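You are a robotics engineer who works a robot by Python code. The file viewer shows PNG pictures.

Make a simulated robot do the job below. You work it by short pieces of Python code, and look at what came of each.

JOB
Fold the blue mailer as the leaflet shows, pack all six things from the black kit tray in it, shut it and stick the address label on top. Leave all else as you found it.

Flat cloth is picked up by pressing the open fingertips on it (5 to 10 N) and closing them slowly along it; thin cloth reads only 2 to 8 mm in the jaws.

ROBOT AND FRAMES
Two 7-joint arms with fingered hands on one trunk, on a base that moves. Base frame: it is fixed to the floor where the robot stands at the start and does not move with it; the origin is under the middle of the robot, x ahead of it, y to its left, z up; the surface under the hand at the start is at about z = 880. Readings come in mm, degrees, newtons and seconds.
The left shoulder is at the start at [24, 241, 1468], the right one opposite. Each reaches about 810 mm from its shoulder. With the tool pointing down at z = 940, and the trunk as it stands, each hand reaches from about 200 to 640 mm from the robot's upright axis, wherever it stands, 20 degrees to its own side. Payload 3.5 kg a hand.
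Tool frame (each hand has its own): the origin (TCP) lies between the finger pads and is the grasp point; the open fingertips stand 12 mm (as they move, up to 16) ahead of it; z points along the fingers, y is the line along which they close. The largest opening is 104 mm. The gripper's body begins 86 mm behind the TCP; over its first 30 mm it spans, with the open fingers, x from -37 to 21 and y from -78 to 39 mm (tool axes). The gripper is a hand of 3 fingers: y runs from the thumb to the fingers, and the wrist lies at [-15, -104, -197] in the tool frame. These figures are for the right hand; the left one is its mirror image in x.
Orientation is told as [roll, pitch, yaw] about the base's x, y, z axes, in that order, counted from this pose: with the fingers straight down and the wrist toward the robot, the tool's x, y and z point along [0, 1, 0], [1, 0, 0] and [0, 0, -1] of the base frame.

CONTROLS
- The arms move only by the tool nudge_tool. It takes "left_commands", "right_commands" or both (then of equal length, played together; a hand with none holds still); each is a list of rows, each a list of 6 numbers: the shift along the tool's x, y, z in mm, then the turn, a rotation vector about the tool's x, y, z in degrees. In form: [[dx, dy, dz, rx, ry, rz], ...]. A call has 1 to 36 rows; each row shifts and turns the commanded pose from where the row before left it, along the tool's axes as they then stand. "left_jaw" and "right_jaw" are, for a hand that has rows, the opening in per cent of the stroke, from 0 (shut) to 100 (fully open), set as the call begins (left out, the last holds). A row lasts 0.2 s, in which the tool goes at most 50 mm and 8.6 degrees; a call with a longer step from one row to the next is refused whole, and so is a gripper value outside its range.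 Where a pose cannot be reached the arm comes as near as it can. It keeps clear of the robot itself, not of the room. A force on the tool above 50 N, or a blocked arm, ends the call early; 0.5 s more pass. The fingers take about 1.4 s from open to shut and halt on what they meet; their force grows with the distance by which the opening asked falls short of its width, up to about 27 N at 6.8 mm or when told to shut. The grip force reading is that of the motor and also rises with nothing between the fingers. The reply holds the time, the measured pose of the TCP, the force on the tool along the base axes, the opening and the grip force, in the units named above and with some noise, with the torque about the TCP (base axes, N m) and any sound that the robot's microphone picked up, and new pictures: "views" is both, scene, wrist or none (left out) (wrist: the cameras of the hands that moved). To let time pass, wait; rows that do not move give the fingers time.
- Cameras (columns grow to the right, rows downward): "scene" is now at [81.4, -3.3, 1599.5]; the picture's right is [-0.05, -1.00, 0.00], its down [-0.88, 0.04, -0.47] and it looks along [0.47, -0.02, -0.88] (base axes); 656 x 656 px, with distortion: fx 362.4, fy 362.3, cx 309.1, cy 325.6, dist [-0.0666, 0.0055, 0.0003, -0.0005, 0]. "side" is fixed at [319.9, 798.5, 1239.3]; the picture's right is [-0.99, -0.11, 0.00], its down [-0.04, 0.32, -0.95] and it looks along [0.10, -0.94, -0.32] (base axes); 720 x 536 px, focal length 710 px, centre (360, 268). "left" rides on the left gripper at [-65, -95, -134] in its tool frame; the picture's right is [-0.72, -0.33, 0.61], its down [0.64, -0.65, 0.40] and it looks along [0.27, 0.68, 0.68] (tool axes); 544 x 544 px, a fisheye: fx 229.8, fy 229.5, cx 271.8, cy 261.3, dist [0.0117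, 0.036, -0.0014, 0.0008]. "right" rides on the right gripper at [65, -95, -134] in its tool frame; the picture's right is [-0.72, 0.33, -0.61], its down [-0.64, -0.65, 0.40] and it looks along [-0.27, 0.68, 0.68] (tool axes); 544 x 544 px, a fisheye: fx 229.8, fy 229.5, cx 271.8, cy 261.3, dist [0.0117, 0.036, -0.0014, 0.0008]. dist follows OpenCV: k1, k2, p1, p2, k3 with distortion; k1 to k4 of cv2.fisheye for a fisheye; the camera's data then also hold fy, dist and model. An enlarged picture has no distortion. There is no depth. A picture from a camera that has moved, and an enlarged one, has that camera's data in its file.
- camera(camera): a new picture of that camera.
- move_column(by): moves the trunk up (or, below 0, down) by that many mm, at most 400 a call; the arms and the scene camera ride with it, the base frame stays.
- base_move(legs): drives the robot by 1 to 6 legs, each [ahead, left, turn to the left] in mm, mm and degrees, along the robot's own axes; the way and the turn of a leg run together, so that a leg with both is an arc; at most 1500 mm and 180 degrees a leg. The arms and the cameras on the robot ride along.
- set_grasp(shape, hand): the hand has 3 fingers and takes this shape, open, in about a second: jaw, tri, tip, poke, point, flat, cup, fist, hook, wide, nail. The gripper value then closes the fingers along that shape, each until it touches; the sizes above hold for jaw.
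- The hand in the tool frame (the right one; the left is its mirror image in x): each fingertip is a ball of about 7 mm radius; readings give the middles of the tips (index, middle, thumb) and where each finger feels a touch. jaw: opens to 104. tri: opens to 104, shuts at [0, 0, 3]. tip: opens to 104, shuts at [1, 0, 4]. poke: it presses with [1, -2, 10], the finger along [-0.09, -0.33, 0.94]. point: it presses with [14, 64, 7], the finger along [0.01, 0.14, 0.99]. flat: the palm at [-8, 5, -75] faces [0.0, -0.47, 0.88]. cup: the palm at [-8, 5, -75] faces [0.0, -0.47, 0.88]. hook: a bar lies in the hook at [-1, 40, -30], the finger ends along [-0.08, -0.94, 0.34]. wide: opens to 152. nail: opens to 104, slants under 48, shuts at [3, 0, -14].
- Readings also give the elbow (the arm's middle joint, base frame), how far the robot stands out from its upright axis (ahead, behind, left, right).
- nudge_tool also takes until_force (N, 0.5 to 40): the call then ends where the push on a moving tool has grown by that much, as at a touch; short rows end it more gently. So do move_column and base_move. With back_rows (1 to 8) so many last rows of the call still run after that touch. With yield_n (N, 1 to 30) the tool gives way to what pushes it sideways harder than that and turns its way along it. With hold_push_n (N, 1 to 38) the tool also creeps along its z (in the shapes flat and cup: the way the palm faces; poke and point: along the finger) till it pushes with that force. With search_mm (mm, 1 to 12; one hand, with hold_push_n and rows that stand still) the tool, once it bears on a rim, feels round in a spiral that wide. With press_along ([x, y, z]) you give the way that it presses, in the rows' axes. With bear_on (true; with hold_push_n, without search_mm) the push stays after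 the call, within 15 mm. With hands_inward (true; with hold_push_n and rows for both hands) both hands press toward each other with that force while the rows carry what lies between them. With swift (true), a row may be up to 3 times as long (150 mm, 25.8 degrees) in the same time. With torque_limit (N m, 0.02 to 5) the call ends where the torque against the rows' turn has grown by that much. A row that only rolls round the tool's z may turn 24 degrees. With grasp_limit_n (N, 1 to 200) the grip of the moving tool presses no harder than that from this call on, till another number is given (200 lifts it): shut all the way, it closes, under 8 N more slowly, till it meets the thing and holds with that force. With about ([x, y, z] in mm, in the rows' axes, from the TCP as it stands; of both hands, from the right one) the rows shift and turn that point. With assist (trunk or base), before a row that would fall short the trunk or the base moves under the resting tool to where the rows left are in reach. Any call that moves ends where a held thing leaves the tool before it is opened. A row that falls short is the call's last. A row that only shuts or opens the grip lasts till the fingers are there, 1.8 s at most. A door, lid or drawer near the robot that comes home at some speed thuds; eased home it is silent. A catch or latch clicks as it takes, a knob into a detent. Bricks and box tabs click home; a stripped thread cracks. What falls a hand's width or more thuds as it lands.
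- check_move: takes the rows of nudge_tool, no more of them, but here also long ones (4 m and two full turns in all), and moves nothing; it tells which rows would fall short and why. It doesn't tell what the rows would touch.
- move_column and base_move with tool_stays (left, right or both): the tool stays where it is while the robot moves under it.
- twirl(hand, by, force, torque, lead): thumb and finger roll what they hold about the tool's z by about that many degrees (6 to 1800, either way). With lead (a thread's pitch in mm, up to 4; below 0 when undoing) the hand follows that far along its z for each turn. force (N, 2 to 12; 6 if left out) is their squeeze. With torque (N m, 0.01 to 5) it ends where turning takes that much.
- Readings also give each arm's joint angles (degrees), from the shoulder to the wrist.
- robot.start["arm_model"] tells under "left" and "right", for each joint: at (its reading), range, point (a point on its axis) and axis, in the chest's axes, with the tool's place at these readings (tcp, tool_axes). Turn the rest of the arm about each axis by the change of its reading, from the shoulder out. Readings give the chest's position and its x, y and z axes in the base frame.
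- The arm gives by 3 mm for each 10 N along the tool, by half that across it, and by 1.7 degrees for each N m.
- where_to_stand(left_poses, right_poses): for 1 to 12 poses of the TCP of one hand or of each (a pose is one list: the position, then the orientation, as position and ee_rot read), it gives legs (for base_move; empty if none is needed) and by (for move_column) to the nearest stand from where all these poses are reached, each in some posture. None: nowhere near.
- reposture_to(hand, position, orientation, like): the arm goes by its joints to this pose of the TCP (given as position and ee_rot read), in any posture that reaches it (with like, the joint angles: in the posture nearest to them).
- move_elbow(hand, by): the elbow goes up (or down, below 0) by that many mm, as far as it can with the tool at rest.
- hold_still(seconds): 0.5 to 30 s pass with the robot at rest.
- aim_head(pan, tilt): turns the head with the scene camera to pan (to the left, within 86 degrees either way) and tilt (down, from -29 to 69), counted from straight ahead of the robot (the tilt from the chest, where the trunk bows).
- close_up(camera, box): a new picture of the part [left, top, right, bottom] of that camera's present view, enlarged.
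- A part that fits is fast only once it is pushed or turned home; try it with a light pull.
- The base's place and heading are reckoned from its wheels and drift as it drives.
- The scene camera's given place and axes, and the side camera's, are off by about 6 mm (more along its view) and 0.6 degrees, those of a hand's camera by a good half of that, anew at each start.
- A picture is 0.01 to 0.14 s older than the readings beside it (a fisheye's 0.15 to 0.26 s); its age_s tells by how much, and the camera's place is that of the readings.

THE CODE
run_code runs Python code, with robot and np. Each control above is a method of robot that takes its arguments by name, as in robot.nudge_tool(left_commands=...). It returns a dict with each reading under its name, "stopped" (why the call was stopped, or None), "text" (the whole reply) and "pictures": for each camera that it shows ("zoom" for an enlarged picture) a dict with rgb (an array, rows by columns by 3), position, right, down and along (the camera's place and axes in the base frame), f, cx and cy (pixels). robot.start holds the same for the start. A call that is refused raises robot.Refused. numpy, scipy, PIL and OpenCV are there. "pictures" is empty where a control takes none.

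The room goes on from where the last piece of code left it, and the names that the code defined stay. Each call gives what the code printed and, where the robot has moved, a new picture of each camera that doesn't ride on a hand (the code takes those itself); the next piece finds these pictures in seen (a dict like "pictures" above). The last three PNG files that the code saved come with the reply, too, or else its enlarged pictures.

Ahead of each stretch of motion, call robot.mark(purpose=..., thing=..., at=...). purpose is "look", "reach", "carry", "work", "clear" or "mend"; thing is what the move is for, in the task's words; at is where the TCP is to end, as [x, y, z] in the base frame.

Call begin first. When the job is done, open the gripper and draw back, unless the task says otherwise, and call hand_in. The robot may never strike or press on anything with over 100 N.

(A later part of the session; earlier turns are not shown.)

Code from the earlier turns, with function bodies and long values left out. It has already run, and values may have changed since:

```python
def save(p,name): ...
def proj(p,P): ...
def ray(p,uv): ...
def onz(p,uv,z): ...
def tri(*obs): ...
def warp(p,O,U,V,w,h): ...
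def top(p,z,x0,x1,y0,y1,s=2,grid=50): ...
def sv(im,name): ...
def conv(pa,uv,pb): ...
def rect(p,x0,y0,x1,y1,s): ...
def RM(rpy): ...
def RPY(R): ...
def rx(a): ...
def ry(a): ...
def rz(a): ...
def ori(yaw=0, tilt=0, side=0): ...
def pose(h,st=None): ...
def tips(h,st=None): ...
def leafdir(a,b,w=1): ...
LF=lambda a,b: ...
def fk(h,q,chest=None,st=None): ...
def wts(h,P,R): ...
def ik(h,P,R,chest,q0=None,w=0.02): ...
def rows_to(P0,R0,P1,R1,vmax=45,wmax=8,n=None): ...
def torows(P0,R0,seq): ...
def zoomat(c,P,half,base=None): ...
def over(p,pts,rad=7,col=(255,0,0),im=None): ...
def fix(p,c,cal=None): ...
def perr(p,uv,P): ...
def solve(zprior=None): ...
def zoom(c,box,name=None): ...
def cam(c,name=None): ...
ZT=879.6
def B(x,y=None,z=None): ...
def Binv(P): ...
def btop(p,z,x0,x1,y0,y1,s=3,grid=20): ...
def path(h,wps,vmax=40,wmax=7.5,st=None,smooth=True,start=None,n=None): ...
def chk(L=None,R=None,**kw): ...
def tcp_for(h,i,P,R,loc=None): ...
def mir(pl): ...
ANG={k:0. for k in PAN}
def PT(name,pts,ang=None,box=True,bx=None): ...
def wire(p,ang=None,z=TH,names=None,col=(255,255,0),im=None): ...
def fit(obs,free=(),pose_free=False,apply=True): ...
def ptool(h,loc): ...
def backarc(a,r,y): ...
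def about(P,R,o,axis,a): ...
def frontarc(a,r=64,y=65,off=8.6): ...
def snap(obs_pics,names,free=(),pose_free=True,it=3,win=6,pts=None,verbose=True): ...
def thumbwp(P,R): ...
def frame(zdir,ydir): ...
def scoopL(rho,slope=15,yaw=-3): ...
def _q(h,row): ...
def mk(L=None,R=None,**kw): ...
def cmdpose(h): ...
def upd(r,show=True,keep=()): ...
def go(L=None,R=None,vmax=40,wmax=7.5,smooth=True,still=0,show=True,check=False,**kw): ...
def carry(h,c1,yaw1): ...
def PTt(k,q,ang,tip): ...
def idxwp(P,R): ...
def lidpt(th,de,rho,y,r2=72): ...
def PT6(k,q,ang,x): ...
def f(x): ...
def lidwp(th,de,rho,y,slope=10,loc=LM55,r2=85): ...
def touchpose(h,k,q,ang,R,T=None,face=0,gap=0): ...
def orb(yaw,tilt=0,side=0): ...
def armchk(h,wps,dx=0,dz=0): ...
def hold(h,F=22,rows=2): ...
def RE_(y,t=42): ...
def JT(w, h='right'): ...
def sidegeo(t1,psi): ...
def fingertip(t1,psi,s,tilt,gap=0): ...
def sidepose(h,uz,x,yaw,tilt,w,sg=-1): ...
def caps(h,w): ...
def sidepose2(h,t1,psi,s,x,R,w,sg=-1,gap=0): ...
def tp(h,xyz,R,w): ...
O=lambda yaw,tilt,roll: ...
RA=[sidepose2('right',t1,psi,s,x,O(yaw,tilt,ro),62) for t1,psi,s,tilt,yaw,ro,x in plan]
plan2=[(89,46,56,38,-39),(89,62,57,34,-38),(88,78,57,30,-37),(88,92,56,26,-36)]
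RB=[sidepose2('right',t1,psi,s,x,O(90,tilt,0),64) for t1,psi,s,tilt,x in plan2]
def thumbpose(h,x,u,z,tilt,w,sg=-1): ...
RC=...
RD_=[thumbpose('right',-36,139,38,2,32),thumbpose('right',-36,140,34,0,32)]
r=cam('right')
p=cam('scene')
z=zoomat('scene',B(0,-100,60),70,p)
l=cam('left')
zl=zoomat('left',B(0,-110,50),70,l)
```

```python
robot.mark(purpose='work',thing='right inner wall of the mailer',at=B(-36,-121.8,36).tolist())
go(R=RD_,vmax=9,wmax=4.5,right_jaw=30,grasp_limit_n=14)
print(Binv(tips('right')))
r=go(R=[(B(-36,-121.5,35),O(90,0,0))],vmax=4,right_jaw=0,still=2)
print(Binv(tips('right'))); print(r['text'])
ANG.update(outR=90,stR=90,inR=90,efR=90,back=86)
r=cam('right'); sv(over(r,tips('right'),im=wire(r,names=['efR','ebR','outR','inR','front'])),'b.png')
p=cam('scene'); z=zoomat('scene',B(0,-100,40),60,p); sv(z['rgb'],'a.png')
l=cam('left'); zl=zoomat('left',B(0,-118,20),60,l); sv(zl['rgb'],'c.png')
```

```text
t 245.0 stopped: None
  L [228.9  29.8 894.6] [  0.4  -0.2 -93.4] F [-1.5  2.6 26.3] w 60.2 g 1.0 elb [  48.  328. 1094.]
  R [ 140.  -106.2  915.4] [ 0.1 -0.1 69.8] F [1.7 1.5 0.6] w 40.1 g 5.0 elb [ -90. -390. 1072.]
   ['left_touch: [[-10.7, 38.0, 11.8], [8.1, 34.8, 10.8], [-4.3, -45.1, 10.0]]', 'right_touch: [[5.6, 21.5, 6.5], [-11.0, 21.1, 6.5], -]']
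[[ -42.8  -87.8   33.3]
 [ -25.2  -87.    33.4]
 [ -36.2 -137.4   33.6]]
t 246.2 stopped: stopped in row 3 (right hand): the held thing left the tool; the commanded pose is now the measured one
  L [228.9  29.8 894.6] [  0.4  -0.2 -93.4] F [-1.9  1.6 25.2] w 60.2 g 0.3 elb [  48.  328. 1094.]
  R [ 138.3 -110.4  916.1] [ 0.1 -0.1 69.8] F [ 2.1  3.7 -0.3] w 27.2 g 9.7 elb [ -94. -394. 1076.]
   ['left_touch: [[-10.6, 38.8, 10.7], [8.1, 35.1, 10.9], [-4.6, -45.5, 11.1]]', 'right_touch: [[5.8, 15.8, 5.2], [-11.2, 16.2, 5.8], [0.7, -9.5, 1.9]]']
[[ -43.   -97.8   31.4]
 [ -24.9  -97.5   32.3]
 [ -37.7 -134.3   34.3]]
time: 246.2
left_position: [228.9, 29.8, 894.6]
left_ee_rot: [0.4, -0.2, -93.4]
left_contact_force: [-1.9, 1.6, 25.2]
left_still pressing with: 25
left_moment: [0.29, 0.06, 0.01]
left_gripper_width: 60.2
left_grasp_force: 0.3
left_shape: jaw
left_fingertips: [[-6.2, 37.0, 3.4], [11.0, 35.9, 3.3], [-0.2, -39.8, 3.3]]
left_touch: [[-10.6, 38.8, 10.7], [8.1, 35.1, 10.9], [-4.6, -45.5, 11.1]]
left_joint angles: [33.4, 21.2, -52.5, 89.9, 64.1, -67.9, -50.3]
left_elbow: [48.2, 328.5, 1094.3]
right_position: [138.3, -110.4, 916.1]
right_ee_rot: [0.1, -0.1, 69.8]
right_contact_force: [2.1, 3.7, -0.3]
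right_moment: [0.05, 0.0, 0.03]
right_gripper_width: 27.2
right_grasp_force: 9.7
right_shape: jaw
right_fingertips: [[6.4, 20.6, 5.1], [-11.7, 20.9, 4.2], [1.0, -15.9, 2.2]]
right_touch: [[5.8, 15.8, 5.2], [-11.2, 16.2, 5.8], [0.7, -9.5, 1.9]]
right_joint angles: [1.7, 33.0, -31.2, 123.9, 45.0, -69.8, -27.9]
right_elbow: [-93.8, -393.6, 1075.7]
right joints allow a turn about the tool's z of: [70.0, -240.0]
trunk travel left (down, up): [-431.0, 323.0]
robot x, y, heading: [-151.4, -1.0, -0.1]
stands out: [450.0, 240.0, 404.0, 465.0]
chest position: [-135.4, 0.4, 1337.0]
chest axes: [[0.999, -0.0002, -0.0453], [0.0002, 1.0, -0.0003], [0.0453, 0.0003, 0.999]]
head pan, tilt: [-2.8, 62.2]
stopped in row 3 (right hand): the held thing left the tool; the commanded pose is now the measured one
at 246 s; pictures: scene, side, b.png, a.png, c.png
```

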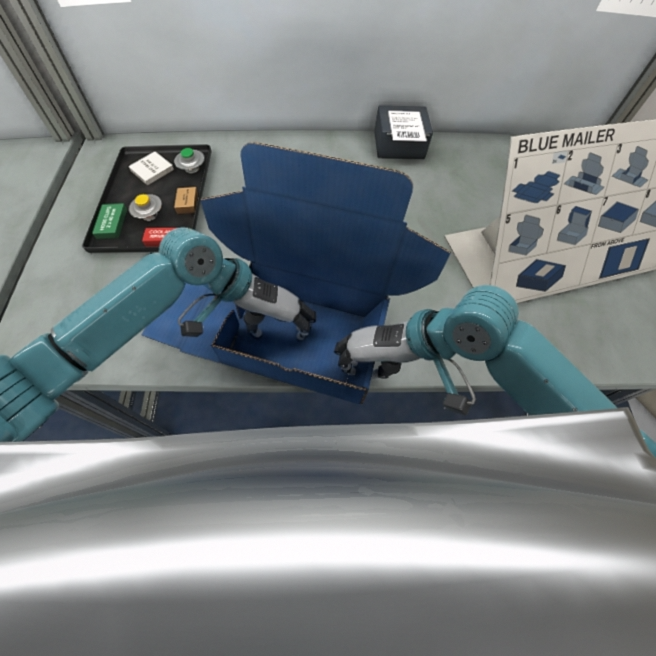

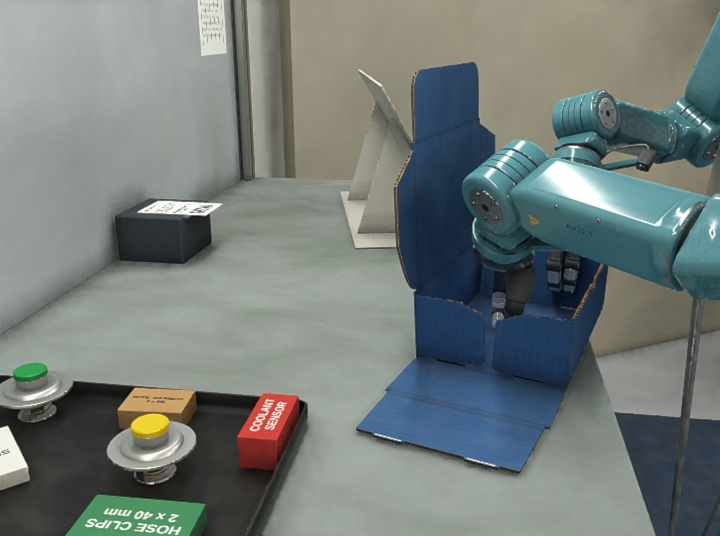

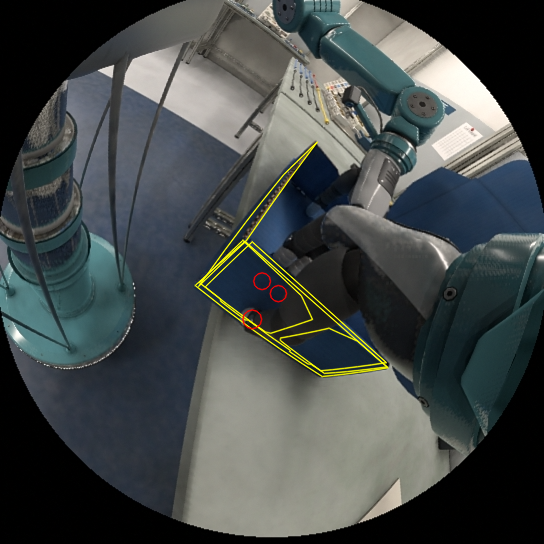

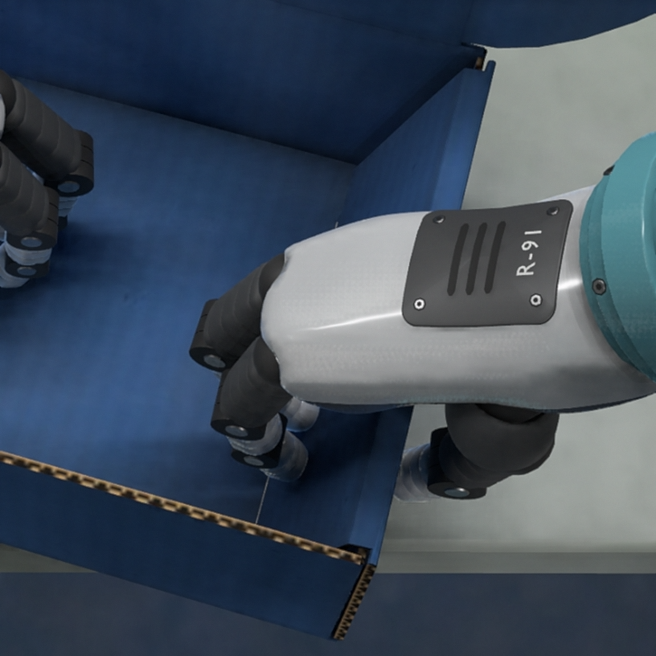

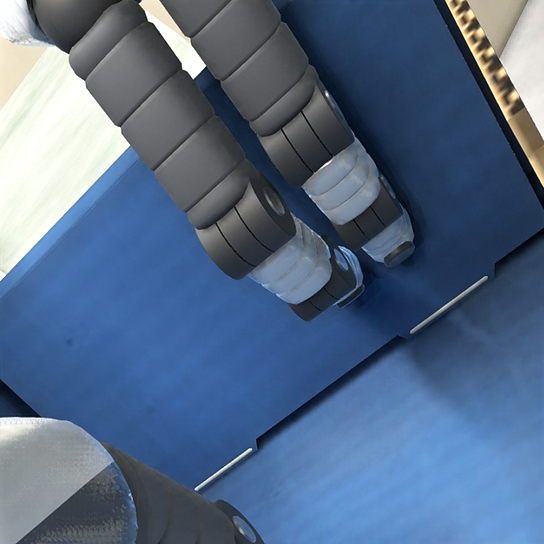

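```python
r=upd(robot.nudge_tool(right_commands=[[0.]*6]*5,right_jaw=0,grasp_limit_n=200))
print(Binv(tips('right'))); print([l for l in r['text'].split('\n') if not l.startswith(('left_','chest','head','stands','trunk'))])
p=cam('scene'); z=zoomat('scene',B(0,-100,40),60,p); sv(z['rgb'],'a.png')
l=cam('left'); zl=zoomat('left',B(0,-118,20),60,l); sv(zl['rgb'],'c.png')
```

```text
t 247.7 stopped: None
  L [228.9  29.8 894.6] [  0.4  -0.2 -93.4] F [-1.5  1.8 25.5] w 60.2 g 0.6 elb [  48.  328. 1094.]
  R [ 138.4 -110.7  916.4] [ 0.1 -0.2 69.8] F [0.4 1.3 1.2] w 21.5 g 21.6 elb [ -94. -394. 1076.]
[[ -42.1 -101.9   32.8]
 [ -25.8  -99.8   32.6]
 [ -37.8 -134.    34.1]]
['time: 247.7', 'right_position: [138.4, -110.7, 916.4]', 'right_ee_rot: [0.1, -0.2, 69.8]', 'right_contact_force: [0.4, 1.3, 1.2]', 'right_mean force: [0.9, 2.44, 0.66]', 'right_moment: [0.13, -0.06, 0.0]', 'right_gripper_width: 21.5', 'right_grasp_force: 21.6', 'right_shape: jaw', 'right_fingertips: [[5.7, 16.7, 4.1], [-10.6, 18.9, 4.2], [1.3, -15.3, 2.6]]', 'right_touch: [[6.1, 14.0, 4.4], [-11.1, 14.5, 5.3], [1.2, -9.6, 2.3]]', 'right_joint angles: [1.7, 33.1, -31.1, 124.0, 45.2, -69.6, -28.1]', 'right_elbow: [-93.8, -393.6, 1075.7]', "right joints allow a turn about the tool's z of: [70.0, -240.0]", 'robot x, y, heading: [-151.4, -1.0, -0.1]']
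at 248 s; pictures: scene, side, a.png, c.png
```

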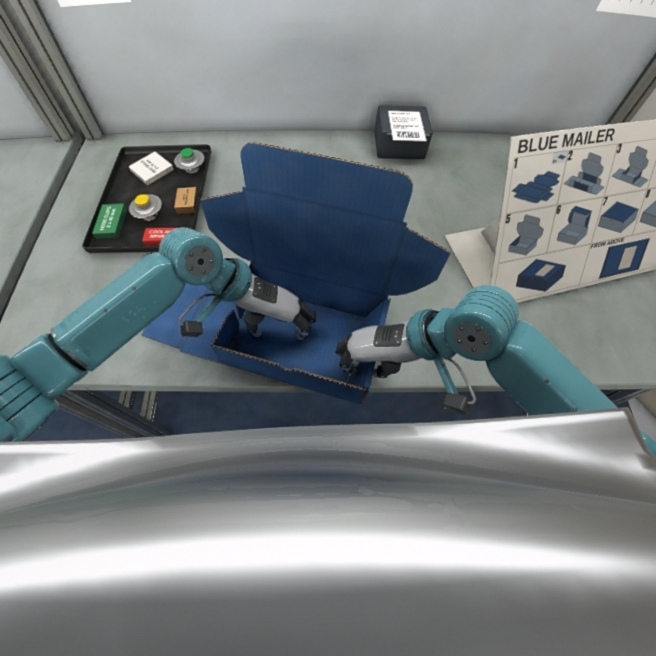

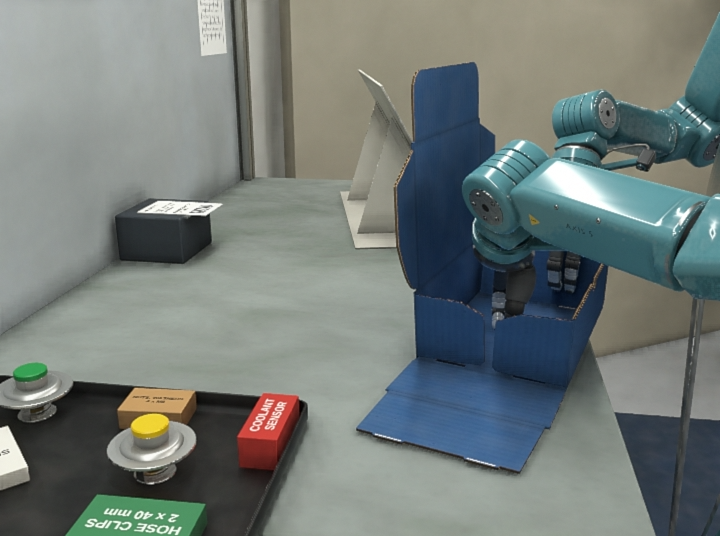

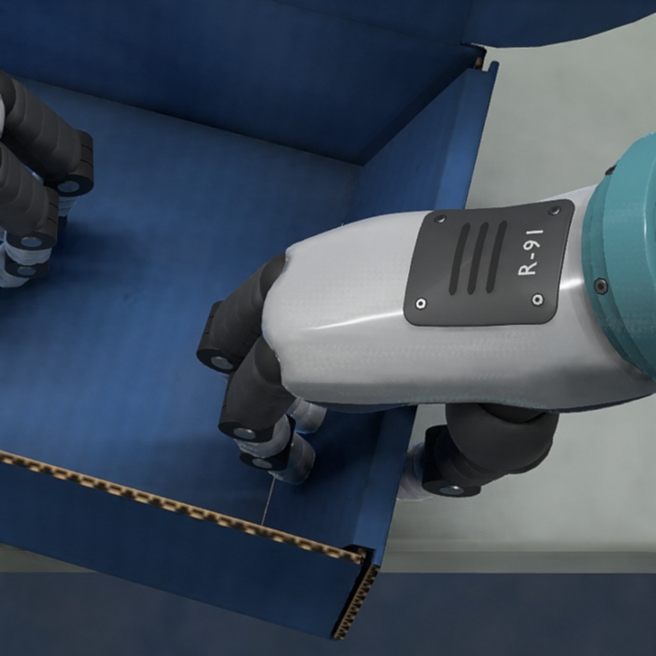

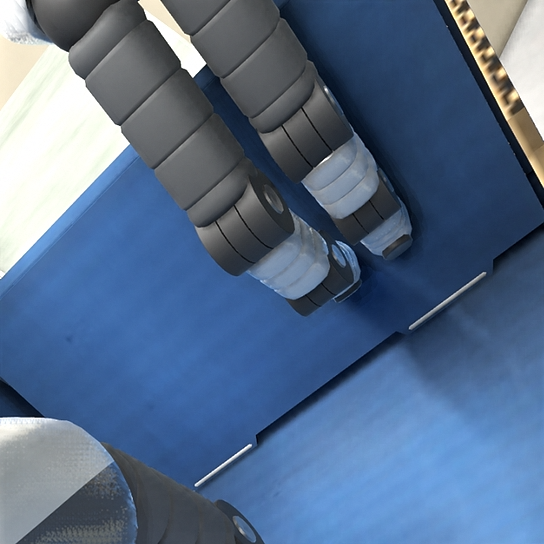

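```python
r=cam('right'); zr=zoomat('right',B(-80,-122,55),45,r); sv(zr['rgb'],'a.png')
zf=zoomat('scene',B(-75,-118,50),22,p); sv(zf['rgb'],'b.png')
zb=zoomat('scene',B(75,-115,50),26,p); sv(zb['rgb'],'c.png')
```

```text
at 248 s; pictures: a.png, b.png, c.png
```

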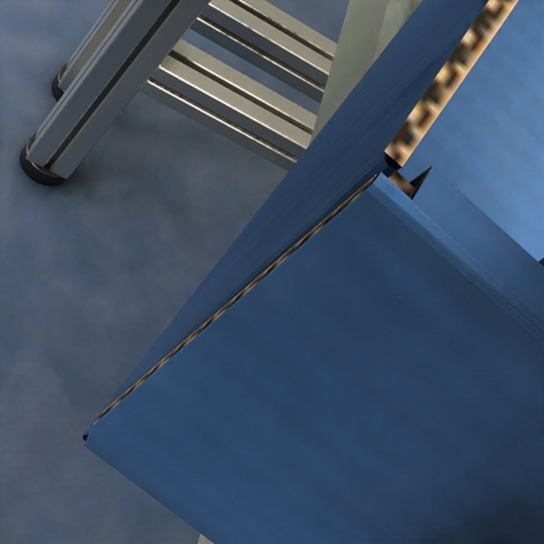

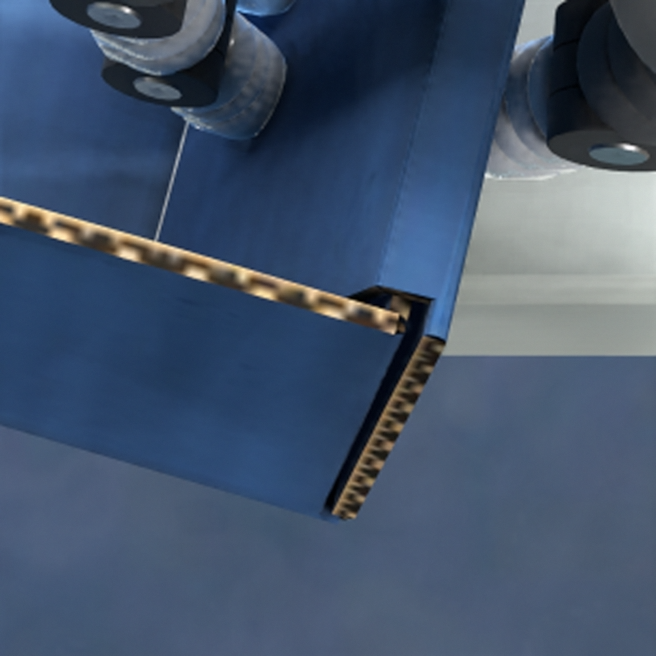

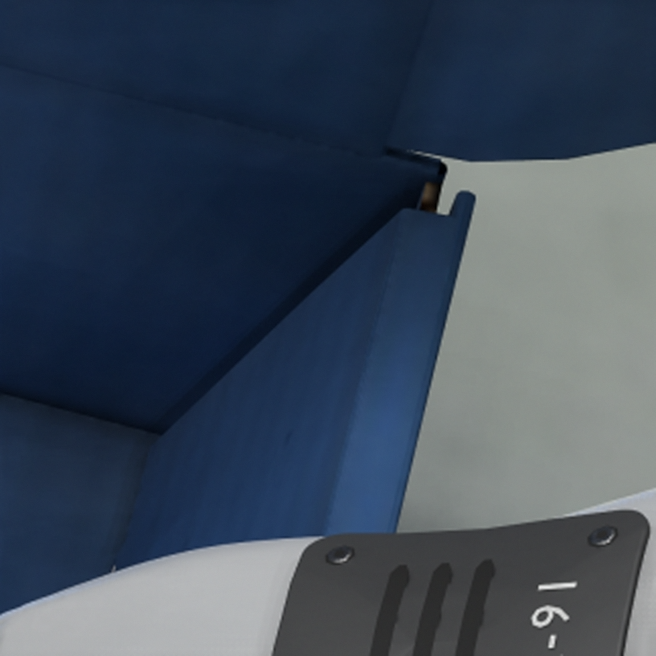

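```python
for uv in [(410,328),(486,273),(250,445),(196,484)]:
    print(uv,[Binv(onz(zl,uv,ZT+h_)).round(1).tolist() for h_ in (3,4.5,6)])
for uv in [(158,240),(186,125)]:
    print(uv,[Binv(onz(zf,uv,ZT+h_)).round(1).tolist() for h_ in (3,6)])
print('bar2',Binv(onz(zb,(113,568),ZT+4)))
for nm,pic,uv,h_ in [('outer top front',zf,(445,342),80),('strip inner edge front',zf,(380,288),81),('front wall end',zf,(403,324),79),('outer foot front',zf,(352,520),0),('outer top back',zb,(474,196),80),('strip inner back',zb,(403,210),81),('inner foot back',zb,(160,434),5),('back wall end',zb,(445,168),79)]:
    print(nm,Binv(onz(pic,uv,ZT+h_)).round(1))
print('tri outer top',Binv(tri((zf,(436,340)),(zr,(380,173)))[0]),'foot',Binv(tri((zf,(345,520)),(zr,(87,436)))[0]),'front wall end',Binv(tri((zf,(399,324)),(zr,(393,158)))[0]),'strip',Binv(tri((zf,(380,288)),(zr,(432,166)))[0]))
```

```text
(410, 328) [[-31.9, -94.7, 3.0], [-32.5, -92.5, 4.5], [-33.0, -90.3, 6.0]]
(486, 273) [[-57.1, -94.6, 3.0], [-57.4, -92.3, 4.5], [-57.7, -90.1, 6.0]]
(250, 445) [[30.3, -94.5, 3.0], [29.1, -92.3, 4.5], [27.9, -90.1, 6.0]]
(196, 484) [[54.7, -94.6, 3.0], [53.2, -92.4, 4.5], [51.8, -90.2, 6.0]]
(158, 240) [[-54.0, -96.1, 3.0], [-55.1, -96.1, 6.0]]
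(186, 125) [[-38.0, -95.7, 3.0], [-39.2, -95.7, 6.0]]
bar2 [ 55.2 -95.6   4. ]
outer top front [ -83.2 -128.5   80. ]
strip inner edge front [ -79.7 -120.2   81. ]
front wall end [ -82.2 -123.7   79. ]
outer foot front [ -81.1 -128.1    0. ]
outer top back [  82.  -128.1   80. ]
strip inner back [  76.5 -119.5   81. ]
inner foot back [ 78.3 -97.2   5. ]
back wall end [  85.9 -123.7   79. ]
tri outer top [ -83.5 -127.2   82.6] foot [ -82.3 -126.8    5.1] front wall end [ -82.7 -123.1   81.3] strip [ -79.2 -120.2   81.2]
at 248 s; pictures: none, as the robot has not moved
```

```python
R0=O(90,0,0)
robot.mark(purpose='work',thing='right inner wall of the mailer',at=B(-30,-119,18).tolist())
go(R=[(B(-34,-114,30),R0),(B(-30,-111.5,18),R0)],vmax=8,right_jaw=38)
print(Binv(tips('right')))
r=go(R=[(B(-30,-117,18),R0)],vmax=3,right_jaw=0,still=4)
print(Binv(tips('right'))); print([l for l in r['text'].split('\n') if not l.startswith(('left_','chest','head','stands','trunk'))])
p=cam('scene'); z=zoomat('scene',B(0,-100,40),60,p); sv(z['rgb'],'a.png')
l=cam('left'); zl=zoomat('left',B(0,-118,20),60,l); sv(zl['rgb'],'c.png')
```

```text
t 249.0 stopped: None
  L [228.9  29.7 894.6] [  0.4  -0.2 -93.4] F [-1.1  1.6 25.5] w 60.2 g 0.5 elb [  48.  328. 1094.]
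  R [ 147.4 -106.9  896.7] [ 0.1 -0.1 69.8] F [-0.2 -0.2  0.9] w 43.9 g 0.2 elb [ -90. -386. 1072.]
   ['left_touch: [[-10.0, 39.2, 11.2], [8.1, 34.5, 11.5], [-4.0, -44.5, 11.2]]', 'right_touch: [[6.1, 25.2, 7.0], -, -]']
[[ -35.5  -81.7   13.4]
 [ -17.2  -81.3   13. ]
 [ -29.4 -141.6   14. ]]
t 250.7 stopped: None
  L [228.9  29.7 894.6] [  0.4  -0.2 -93.4] F [-0.8  2.2 25.2] w 60.2 g 0.4 elb [  48.  328. 1094.]
  R [ 144.3 -110.7  896.1] [ 0.1 -0.1 69.8] F [-0.4  1.  -0.7] w 35.7 g 13.7 elb [ -91. -392. 1075.]
   ['left_touch: [[-9.8, 38.8, 11.1], [8.0, 35.3, 10.2], [-3.5, -44.9, 11.4]]', 'right_touch: [[6.0, 25.0, 6.4], [-11.3, 24.9, 5.6], [0.6, -9.2, 3.4]]']
[[ -37.8  -85.8   13.2]
 [ -18.8  -86.    12.4]
 [ -31.  -133.8   14.1]]
['time: 250.7', 'right_position: [144.3, -110.7, 896.1]', 'right_ee_rot: [0.1, -0.1, 69.8]', 'right_contact_force: [-0.4, 1.0, -0.7]', 'right_mean force: [0.23, 0.77, 0.32]', 'right_moment: [0.03, 0.03, -0.03]', 'right_gripper_width: 35.7', 'right_grasp_force: 13.7', 'right_shape: jaw', 'right_fingertips: [[7.0, 30.8, 3.4], [-12.0, 30.7, 4.1], [0.1, -17.2, 2.4]]', 'right_touch: [[6.0, 25.0, 6.4], [-11.3, 24.9, 5.6], [0.6, -9.2, 3.4]]', 'right_joint angles: [1.9, 32.5, -31.9, 119.8, 45.4, -66.9, -30.6]', 'right_elbow: [-91.4, -391.5, 1075.0]', "right joints allow a turn about the tool's z of: [70.0, -230.0]", 'robot x, y, heading: [-151.4, -1.0, -0.1]']
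at 251 s; pictures: scene, side, a.png, c.png
```

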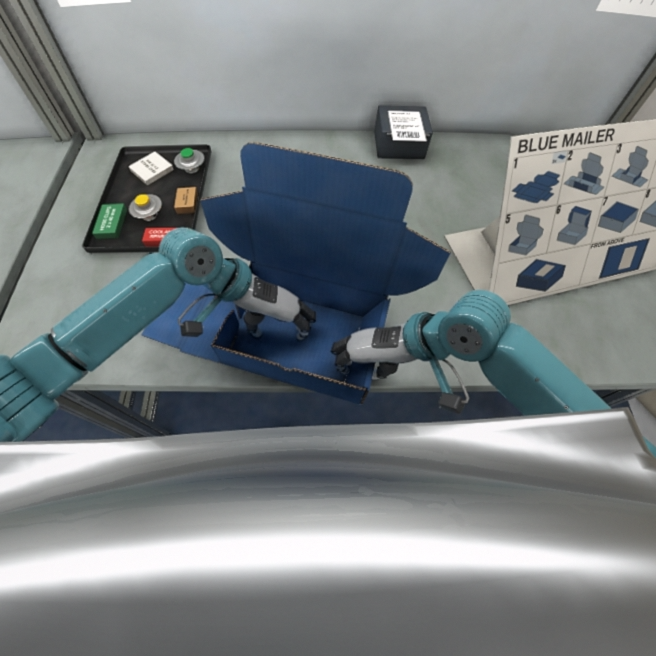

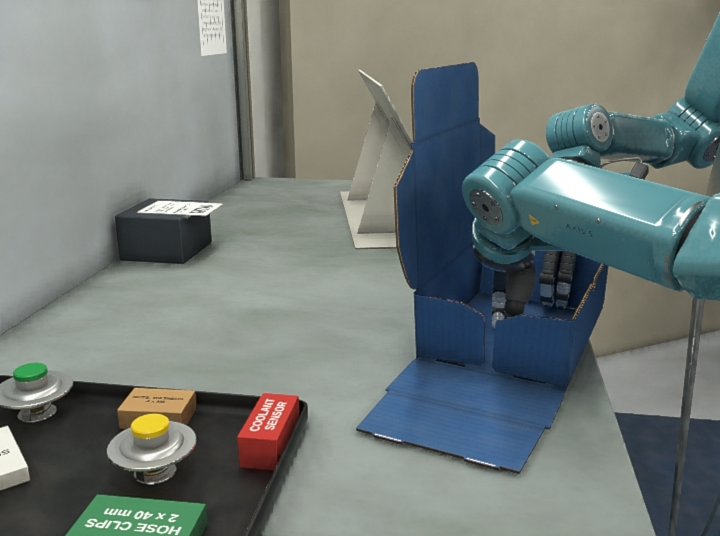

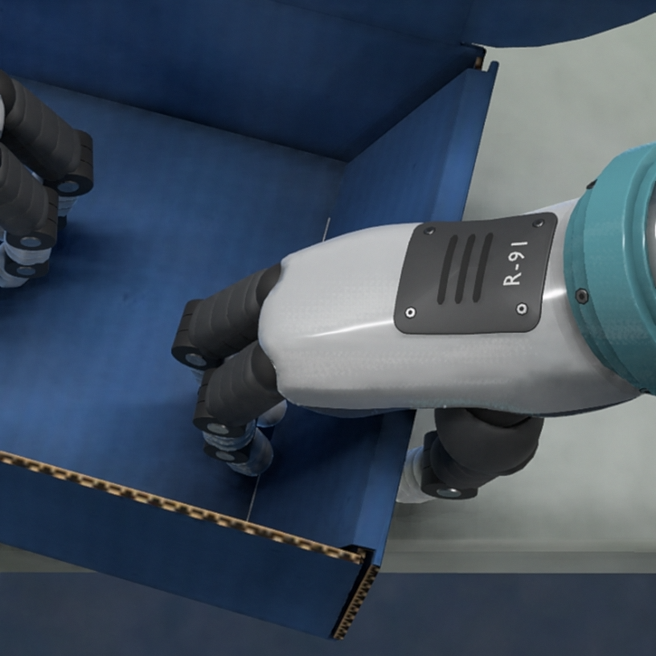

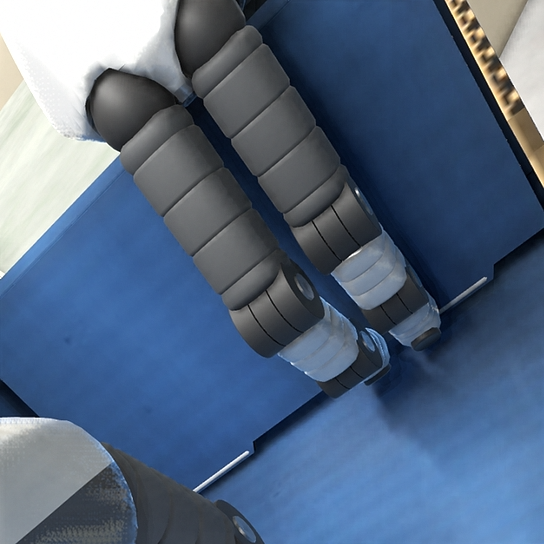

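```python
r=go(R=[(B(-30,-127,18),R0)],vmax=2.5,until_force=12,still=2)
print(Binv(tips('right'))); print([l for l in r['text'].split('\n') if not l.startswith(('left_','chest','head','stands','trunk'))])
p=cam('scene'); z=zoomat('scene',B(0,-100,40),60,p); sv(z['rgb'],'a.png')
l=cam('left'); zl=zoomat('left',B(0,-118,20),60,l); sv(zl['rgb'],'c.png')
```

```text
t 252.4 stopped: None
  L [228.7  28.3 894.4] [  0.4  -0.2 -93.4] F [-1.8  2.5 25.5] w 60.2 g 0.8 elb [  48.  328. 1094.]
  R [ 142.1 -122.   895.4] [ 0.   0.  69.8] F [-1.3 -4.4  0.5] w 14.3 g 27.0 elb [-101. -399. 1079.]
   ['left_touch: [[-9.8, 38.7, 10.9], [8.1, 36.1, 11.3], [-4.1, -45.0, 11.0]]', 'right_touch: [[5.7, 10.7, 3.0], [-11.3, 10.7, 2.3], [-0.3, 0.9, 1.2]]']
[[ -34.7 -112.6   12.6]
 [ -17.8 -112.4   13.8]
 [ -29.6 -131.2   14.8]]
['time: 252.4', 'right_position: [142.1, -122.0, 895.4]', 'right_ee_rot: [0.0, 0.0, 69.8]', 'right_contact_force: [-1.3, -4.4, 0.5]', 'right_mean force: [-1.02, -3.93, 0.2]', 'right_moment: [-0.01, -0.01, -0.02]', 'right_gripper_width: 14.3', 'right_grasp_force: 27.0', 'right_shape: jaw', 'right_fingertips: [[5.7, 15.4, 3.2], [-11.2, 15.6, 2.0], [0.5, -3.2, 1.0]]', 'right_touch: [[5.7, 10.7, 3.0], [-11.3, 10.7, 2.3], [-0.3, 0.9, 1.2]]', 'right_joint angles: [0.6, 34.3, -30.9, 120.3, 46.6, -65.9, -31.4]', 'right_elbow: [-101.3, -399.2, 1079.4]', "right joints allow a turn about the tool's z of: [70.0, -240.0]", 'robot x, y, heading: [-151.4, -1.0, -0.1]']
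at 252 s; pictures: scene, side, a.png, c.png
```

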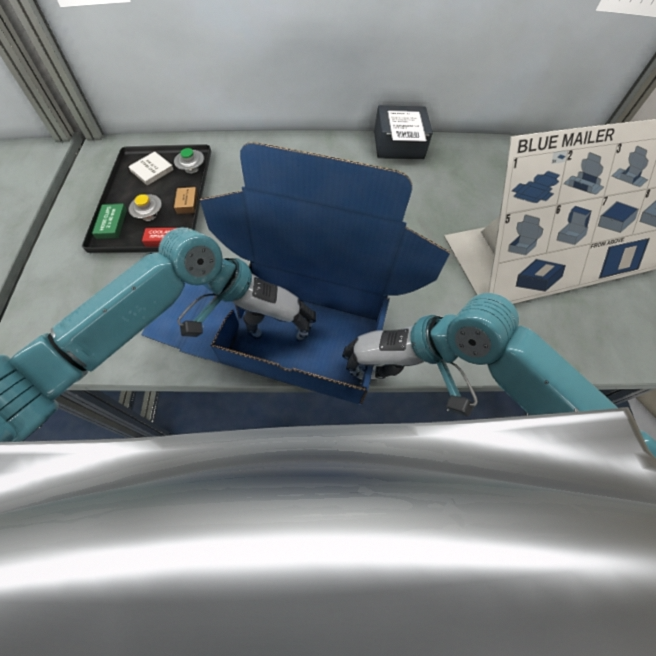

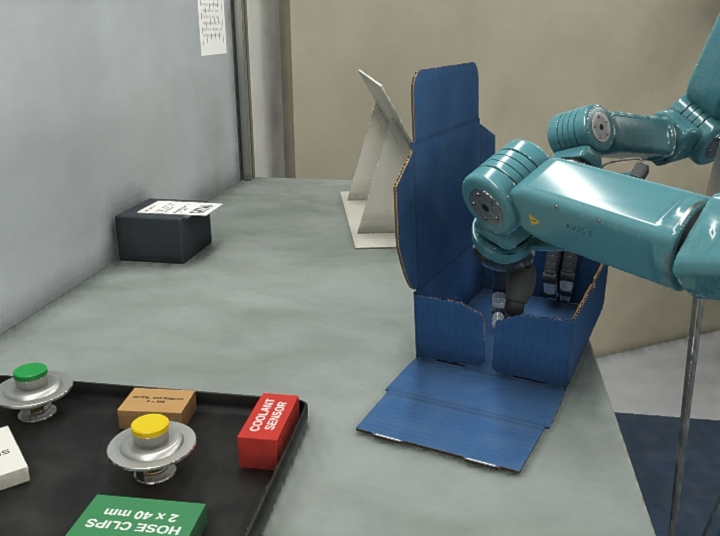

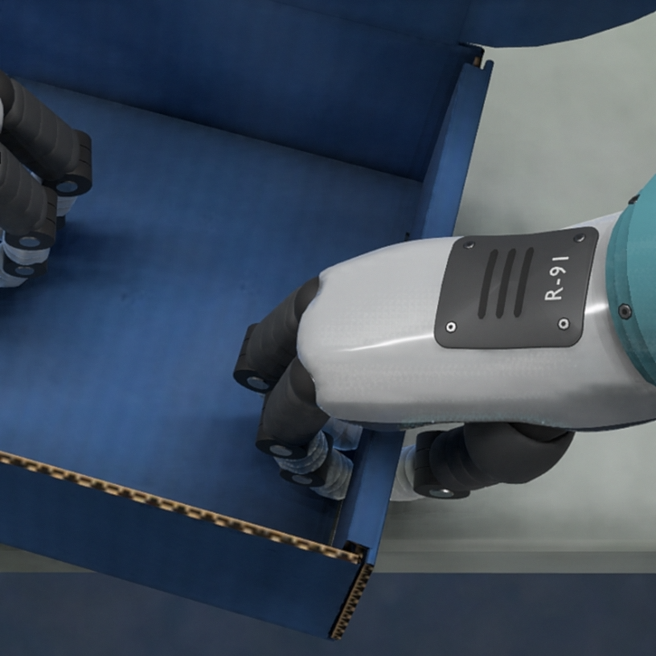

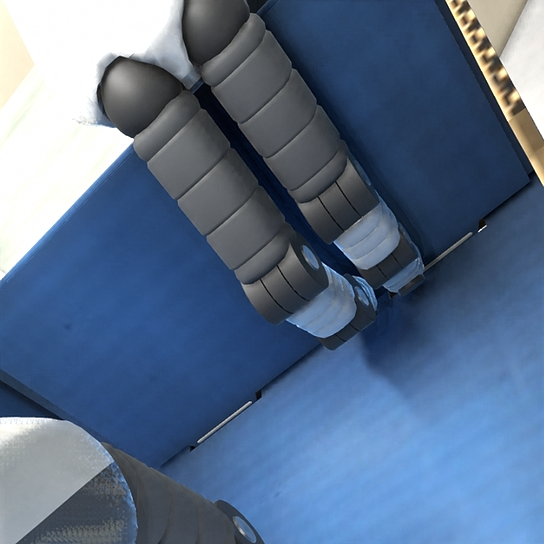

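```python
print(r['text']); print([k for k in r])
zl=zoomat('left',B(42,-117,3),16,l); sv(zl['rgb'],'a.png')
zl2=zoomat('left',B(-52,-117,3),18,l); sv(zl2['rgb'],'b.png')
zf=zoomat('scene',B(-55,-118,20),22,p); sv(zf['rgb'],'c.png')
```

```text
time: 252.4
left_position: [228.7, 28.3, 894.4]
left_ee_rot: [0.4, -0.2, -93.4]
left_contact_force: [-1.8, 2.5, 25.5]
left_mean force: [-1.7, 2.34, 25.86]
left_still pressing with: 25
left_moment: [0.2, 0.07, 0.02]
left_gripper_width: 60.2
left_grasp_force: 0.8
left_shape: jaw
left_fingertips: [[-6.2, 37.0, 3.4], [11.0, 35.9, 3.3], [-0.2, -41.4, 2.9]]
left_touch: [[-9.8, 38.7, 10.9], [8.1, 36.1, 11.3], [-4.1, -45.0, 11.0]]
left_joint angles: [33.4, 21.3, -52.5, 89.8, 64.2, -67.9, -50.5]
left_elbow: [48.2, 328.5, 1094.3]
right_position: [142.1, -122.0, 895.4]
right_ee_rot: [0.0, 0.0, 69.8]
right_contact_force: [-1.3, -4.4, 0.5]
right_mean force: [-1.02, -3.93, 0.2]
right_moment: [-0.01, -0.01, -0.02]
right_gripper_width: 14.3
right_grasp_force: 27.0
right_shape: jaw
right_fingertips: [[5.7, 15.4, 3.2], [-11.2, 15.6, 2.0], [0.5, -3.2, 1.0]]
right_touch: [[5.7, 10.7, 3.0], [-11.3, 10.7, 2.3], [-0.3, 0.9, 1.2]]
right_joint angles: [0.6, 34.3, -30.9, 120.3, 46.6, -65.9, -31.4]
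right_elbow: [-101.3, -399.2, 1079.4]
right joints allow a turn about the tool's z of: [70.0, -240.0]
trunk travel left (down, up): [-431.0, 323.0]
robot x, y, heading: [-151.4, -1.0, -0.1]
stands out: [450.0, 240.0, 403.0, 472.0]
chest position: [-135.6, -0.5, 1337.0]
chest axes: [[0.999, -0.0002, -0.0452], [0.0002, 1.0, 0.0004], [0.0452, -0.0004, 0.999]]
head pan, tilt: [-2.8, 62.2]
['stopped', 'text', 'time', 'left_position', 'left_ee_rot', 'left_contact_force', 'left_mean force', 'left_still pressing with', 'left_moment', 'left_gripper_width', 'left_grasp_force', 'left_shape', 'left_fingertips', 'left_touch', 'left_joint angles', 'left_elbow', 'right_position', 'right_ee_rot', 'right_contact_force', 'right_mean force', 'right_moment', 'right_gripper_width', 'right_grasp_force', 'right_shape', 'right_fingertips', 'right_touch', 'right_joint angles', 'right_elbow', "right joints allow a turn about the tool's z of", 'trunk travel left (down, up)', 'robot x, y, heading', 'stands out', 'chest position', 'chest axes', 'head pan, tilt', 'pictures']
at 252 s; pictures: a.png, b.png, c.png
```

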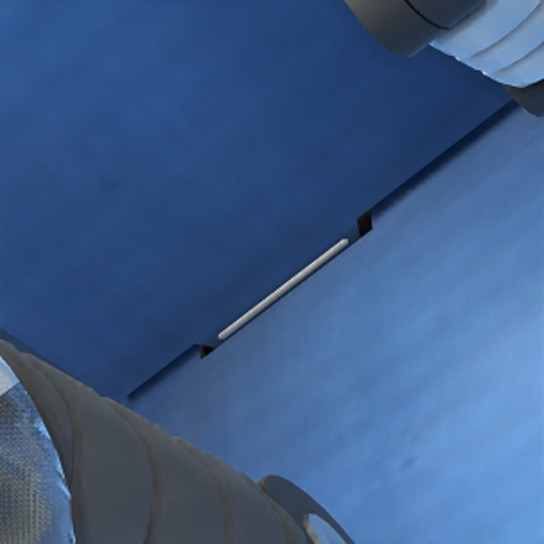

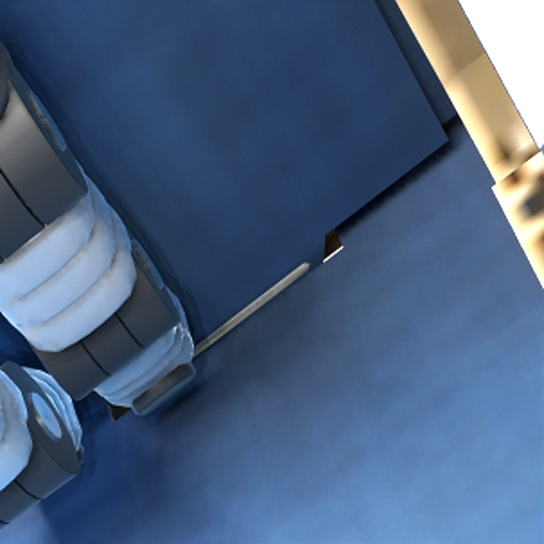

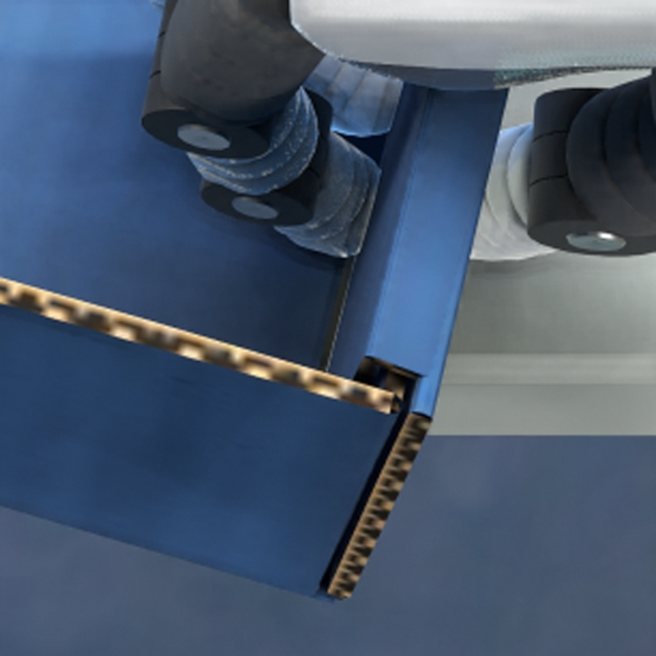

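```python
robot.mark(purpose='work',thing='tabs of the right inner wall',at=B(-30,-125.5,14).tolist())
r=upd(robot.nudge_tool(right_commands=[[0.,1.0,2.5,0,0,0]]*2+[[0.]*6]*2,hold_push_n=14))
print(Binv(tips('right'))); print([l for l in r['text'].split('\n') if not l.startswith(('left_','chest','head','stands','trunk'))])
l=cam('left');p=cam('scene')
zl=zoomat('left',B(42,-117,3),16,l); sv(zl['rgb'],'a.png')
zl2=zoomat('left',B(-52,-117,3),18,l); sv(zl2['rgb'],'b.png')
zf=zoomat('scene',B(-55,-118,20),22,p); sv(zf['rgb'],'c.png')
```

```text
t 253.5 stopped: None
  L [228.5  28.3 894.4] [  0.4  -0.1 -93.4] F [-0.6  3.2 25.3] w 60.2 g 0.7 elb [  48.  328. 1094.]
  R [ 141.3 -121.9  892.6] [ 0.  -0.3 70. ] F [ -7.  -11.3  15.4] w 13.5 g 27.3 elb [ -98. -398. 1081.]
[[ -34.8 -114.4   10.7]
 [ -19.2 -113.4   10.3]
 [ -29.9 -132.2   12.2]]
['time: 253.5', 'right_position: [141.3, -121.9, 892.6]', 'right_ee_rot: [0.0, -0.3, 70.0]', 'right_contact_force: [-7.0, -11.3, 15.4]', 'right_mean force: [-6.21, -9.99, 17.07]', 'right_moment: [0.01, 0.0, 0.02]', 'right_gripper_width: 13.5', 'right_grasp_force: 27.3', 'right_shape: jaw', 'right_fingertips: [[4.9, 13.8, 2.4], [-10.7, 14.8, 2.8], [0.0, -4.0, 0.8]]', 'right_touch: [[4.8, 10.4, 2.4], [-10.8, 9.6, 1.5], [0.3, 0.7, 0.8]]', 'right_joint angles: [0.7, 34.2, -31.2, 119.7, 46.7, -65.3, -31.8]', 'right_elbow: [-97.7, -397.7, 1080.7]', "right joints allow a turn about the tool's z of: [70.0, -230.0]", 'robot x, y, heading: [-151.4, -1.0, -0.1]']
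at 254 s; pictures: scene, side, a.png, b.png, c.png
```

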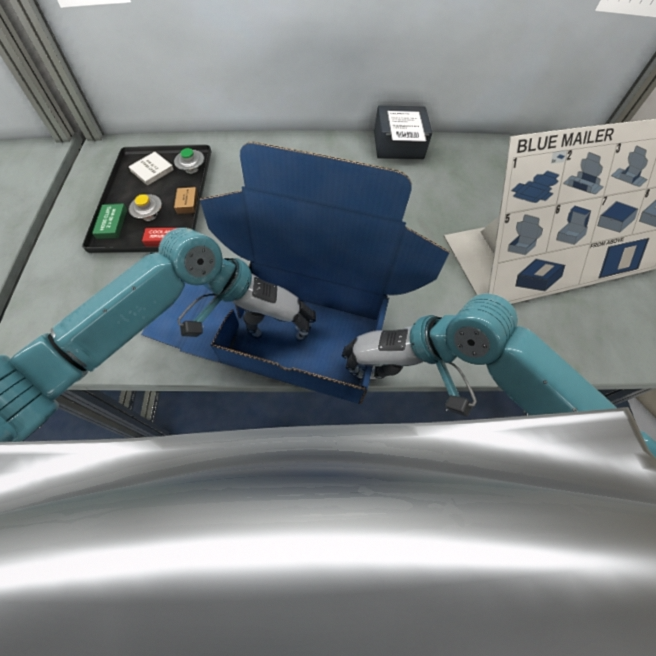

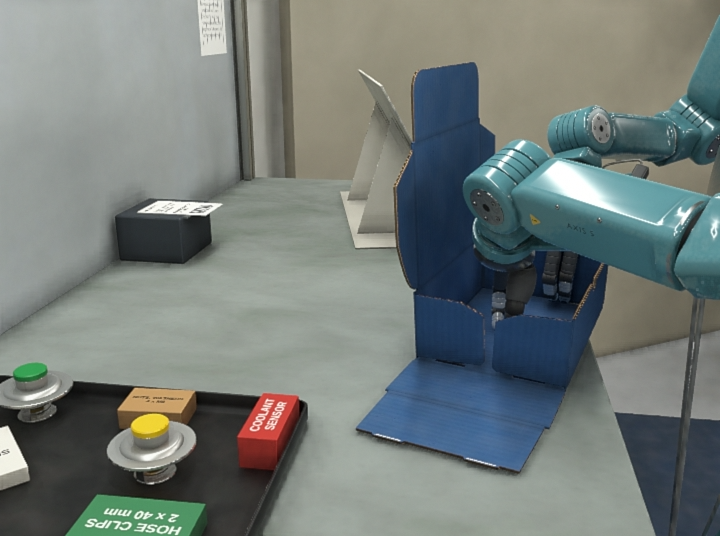

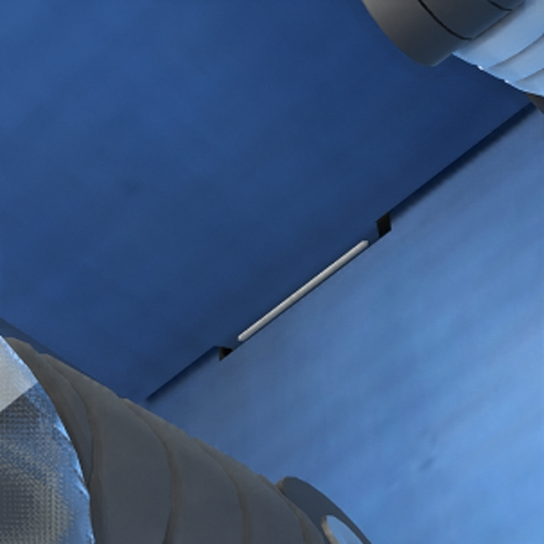

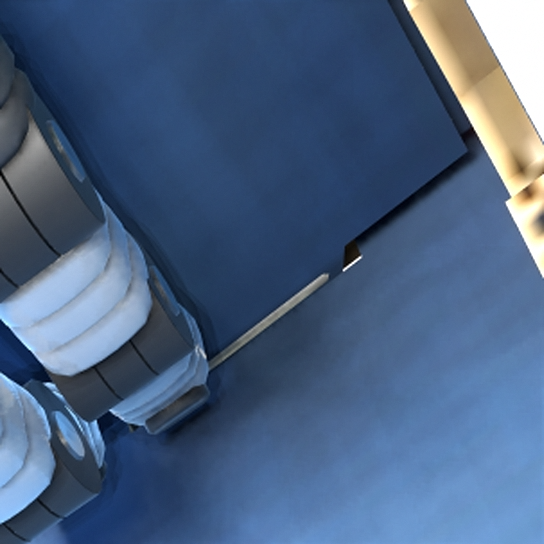

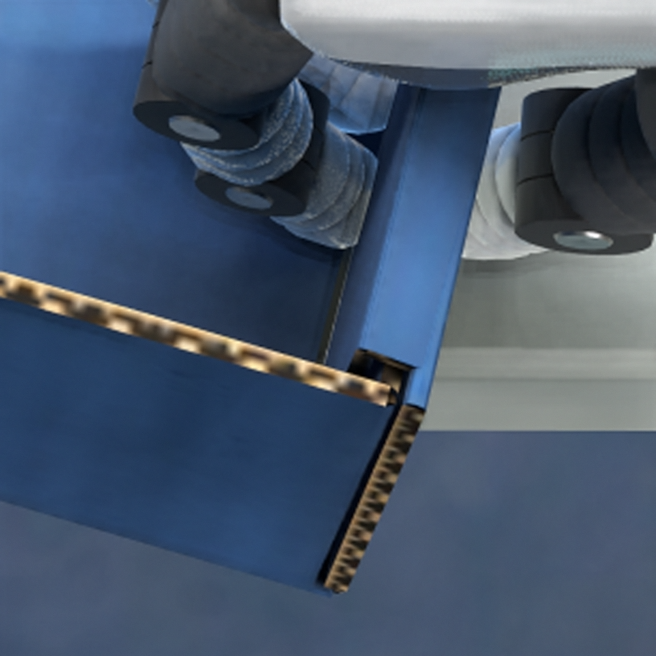

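```python
print(Binv(cmdpose('right')[0]))
r=go(R=[(B(-29.5,-123.5,19),R0)],vmax=5,right_jaw=30,still=2)
print(Binv(tips('right'))); print([l for l in r['text'].split('\n') if not l.startswith(('left_','chest','head','stands','trunk'))])
l=cam('left');p=cam('scene')
zl=zoomat('left',B(42,-117,3),16,l); sv(zl['rgb'],'a.png')
zl2=zoomat('left',B(-52,-117,3),18,l); sv(zl2['rgb'],'b.png')
zf=zoomat('scene',B(-55,-118,20),22,p); sv(zf['rgb'],'c.png')
```

```text
[ -30.5 -125.4    8.7]
t 255.0 stopped: None
  L [228.7  28.5 894.4] [  0.5  -0.3 -93.4] F [-2.6  1.9 25.9] w 60.2 g 0.9 elb [  48.  328. 1094.]
  R [ 142.1 -118.   898.8] [ 0.1 -0.1 69.9] F [1.  0.1 0.7] w 31.2 g 0.2 elb [ -94. -396. 1079.]
   ['heard: click, click', 'left_touch: [[-9.8, 39.2, 11.1], [8.5, 35.2, 11.6], [-3.9, -44.7, 10.5]]']
[[ -36.9 -101.1   14.7]
 [ -19.5 -101.1   15.3]
 [ -29.8 -148.4   16.4]]
['time: 255.0', 'right_position: [142.1, -118.0, 898.8]', 'right_ee_rot: [0.1, -0.1, 69.9]', 'right_contact_force: [1.0, 0.1, 0.7]', 'right_mean force: [-0.08, -0.02, -0.27]', 'right_moment: [0.01, -0.01, -0.03]', 'right_gripper_width: 31.2', 'right_grasp_force: 0.2', 'right_shape: jaw', 'right_fingertips: [[6.5, 23.1, 4.6], [-10.9, 23.2, 3.9], [-0.7, -24.1, 2.8]]', 'right_joint angles: [1.5, 33.8, -31.4, 120.4, 46.3, -66.5, -30.6]', 'right_elbow: [-94.1, -395.7, 1079.0]', "right joints allow a turn about the tool's z of: [70.0, -240.0]", 'robot x, y, heading: [-151.4, -1.0, -0.1]', 'heard: click, click']
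at 255 s; pictures: scene, side, a.png, b.png, c.png
```

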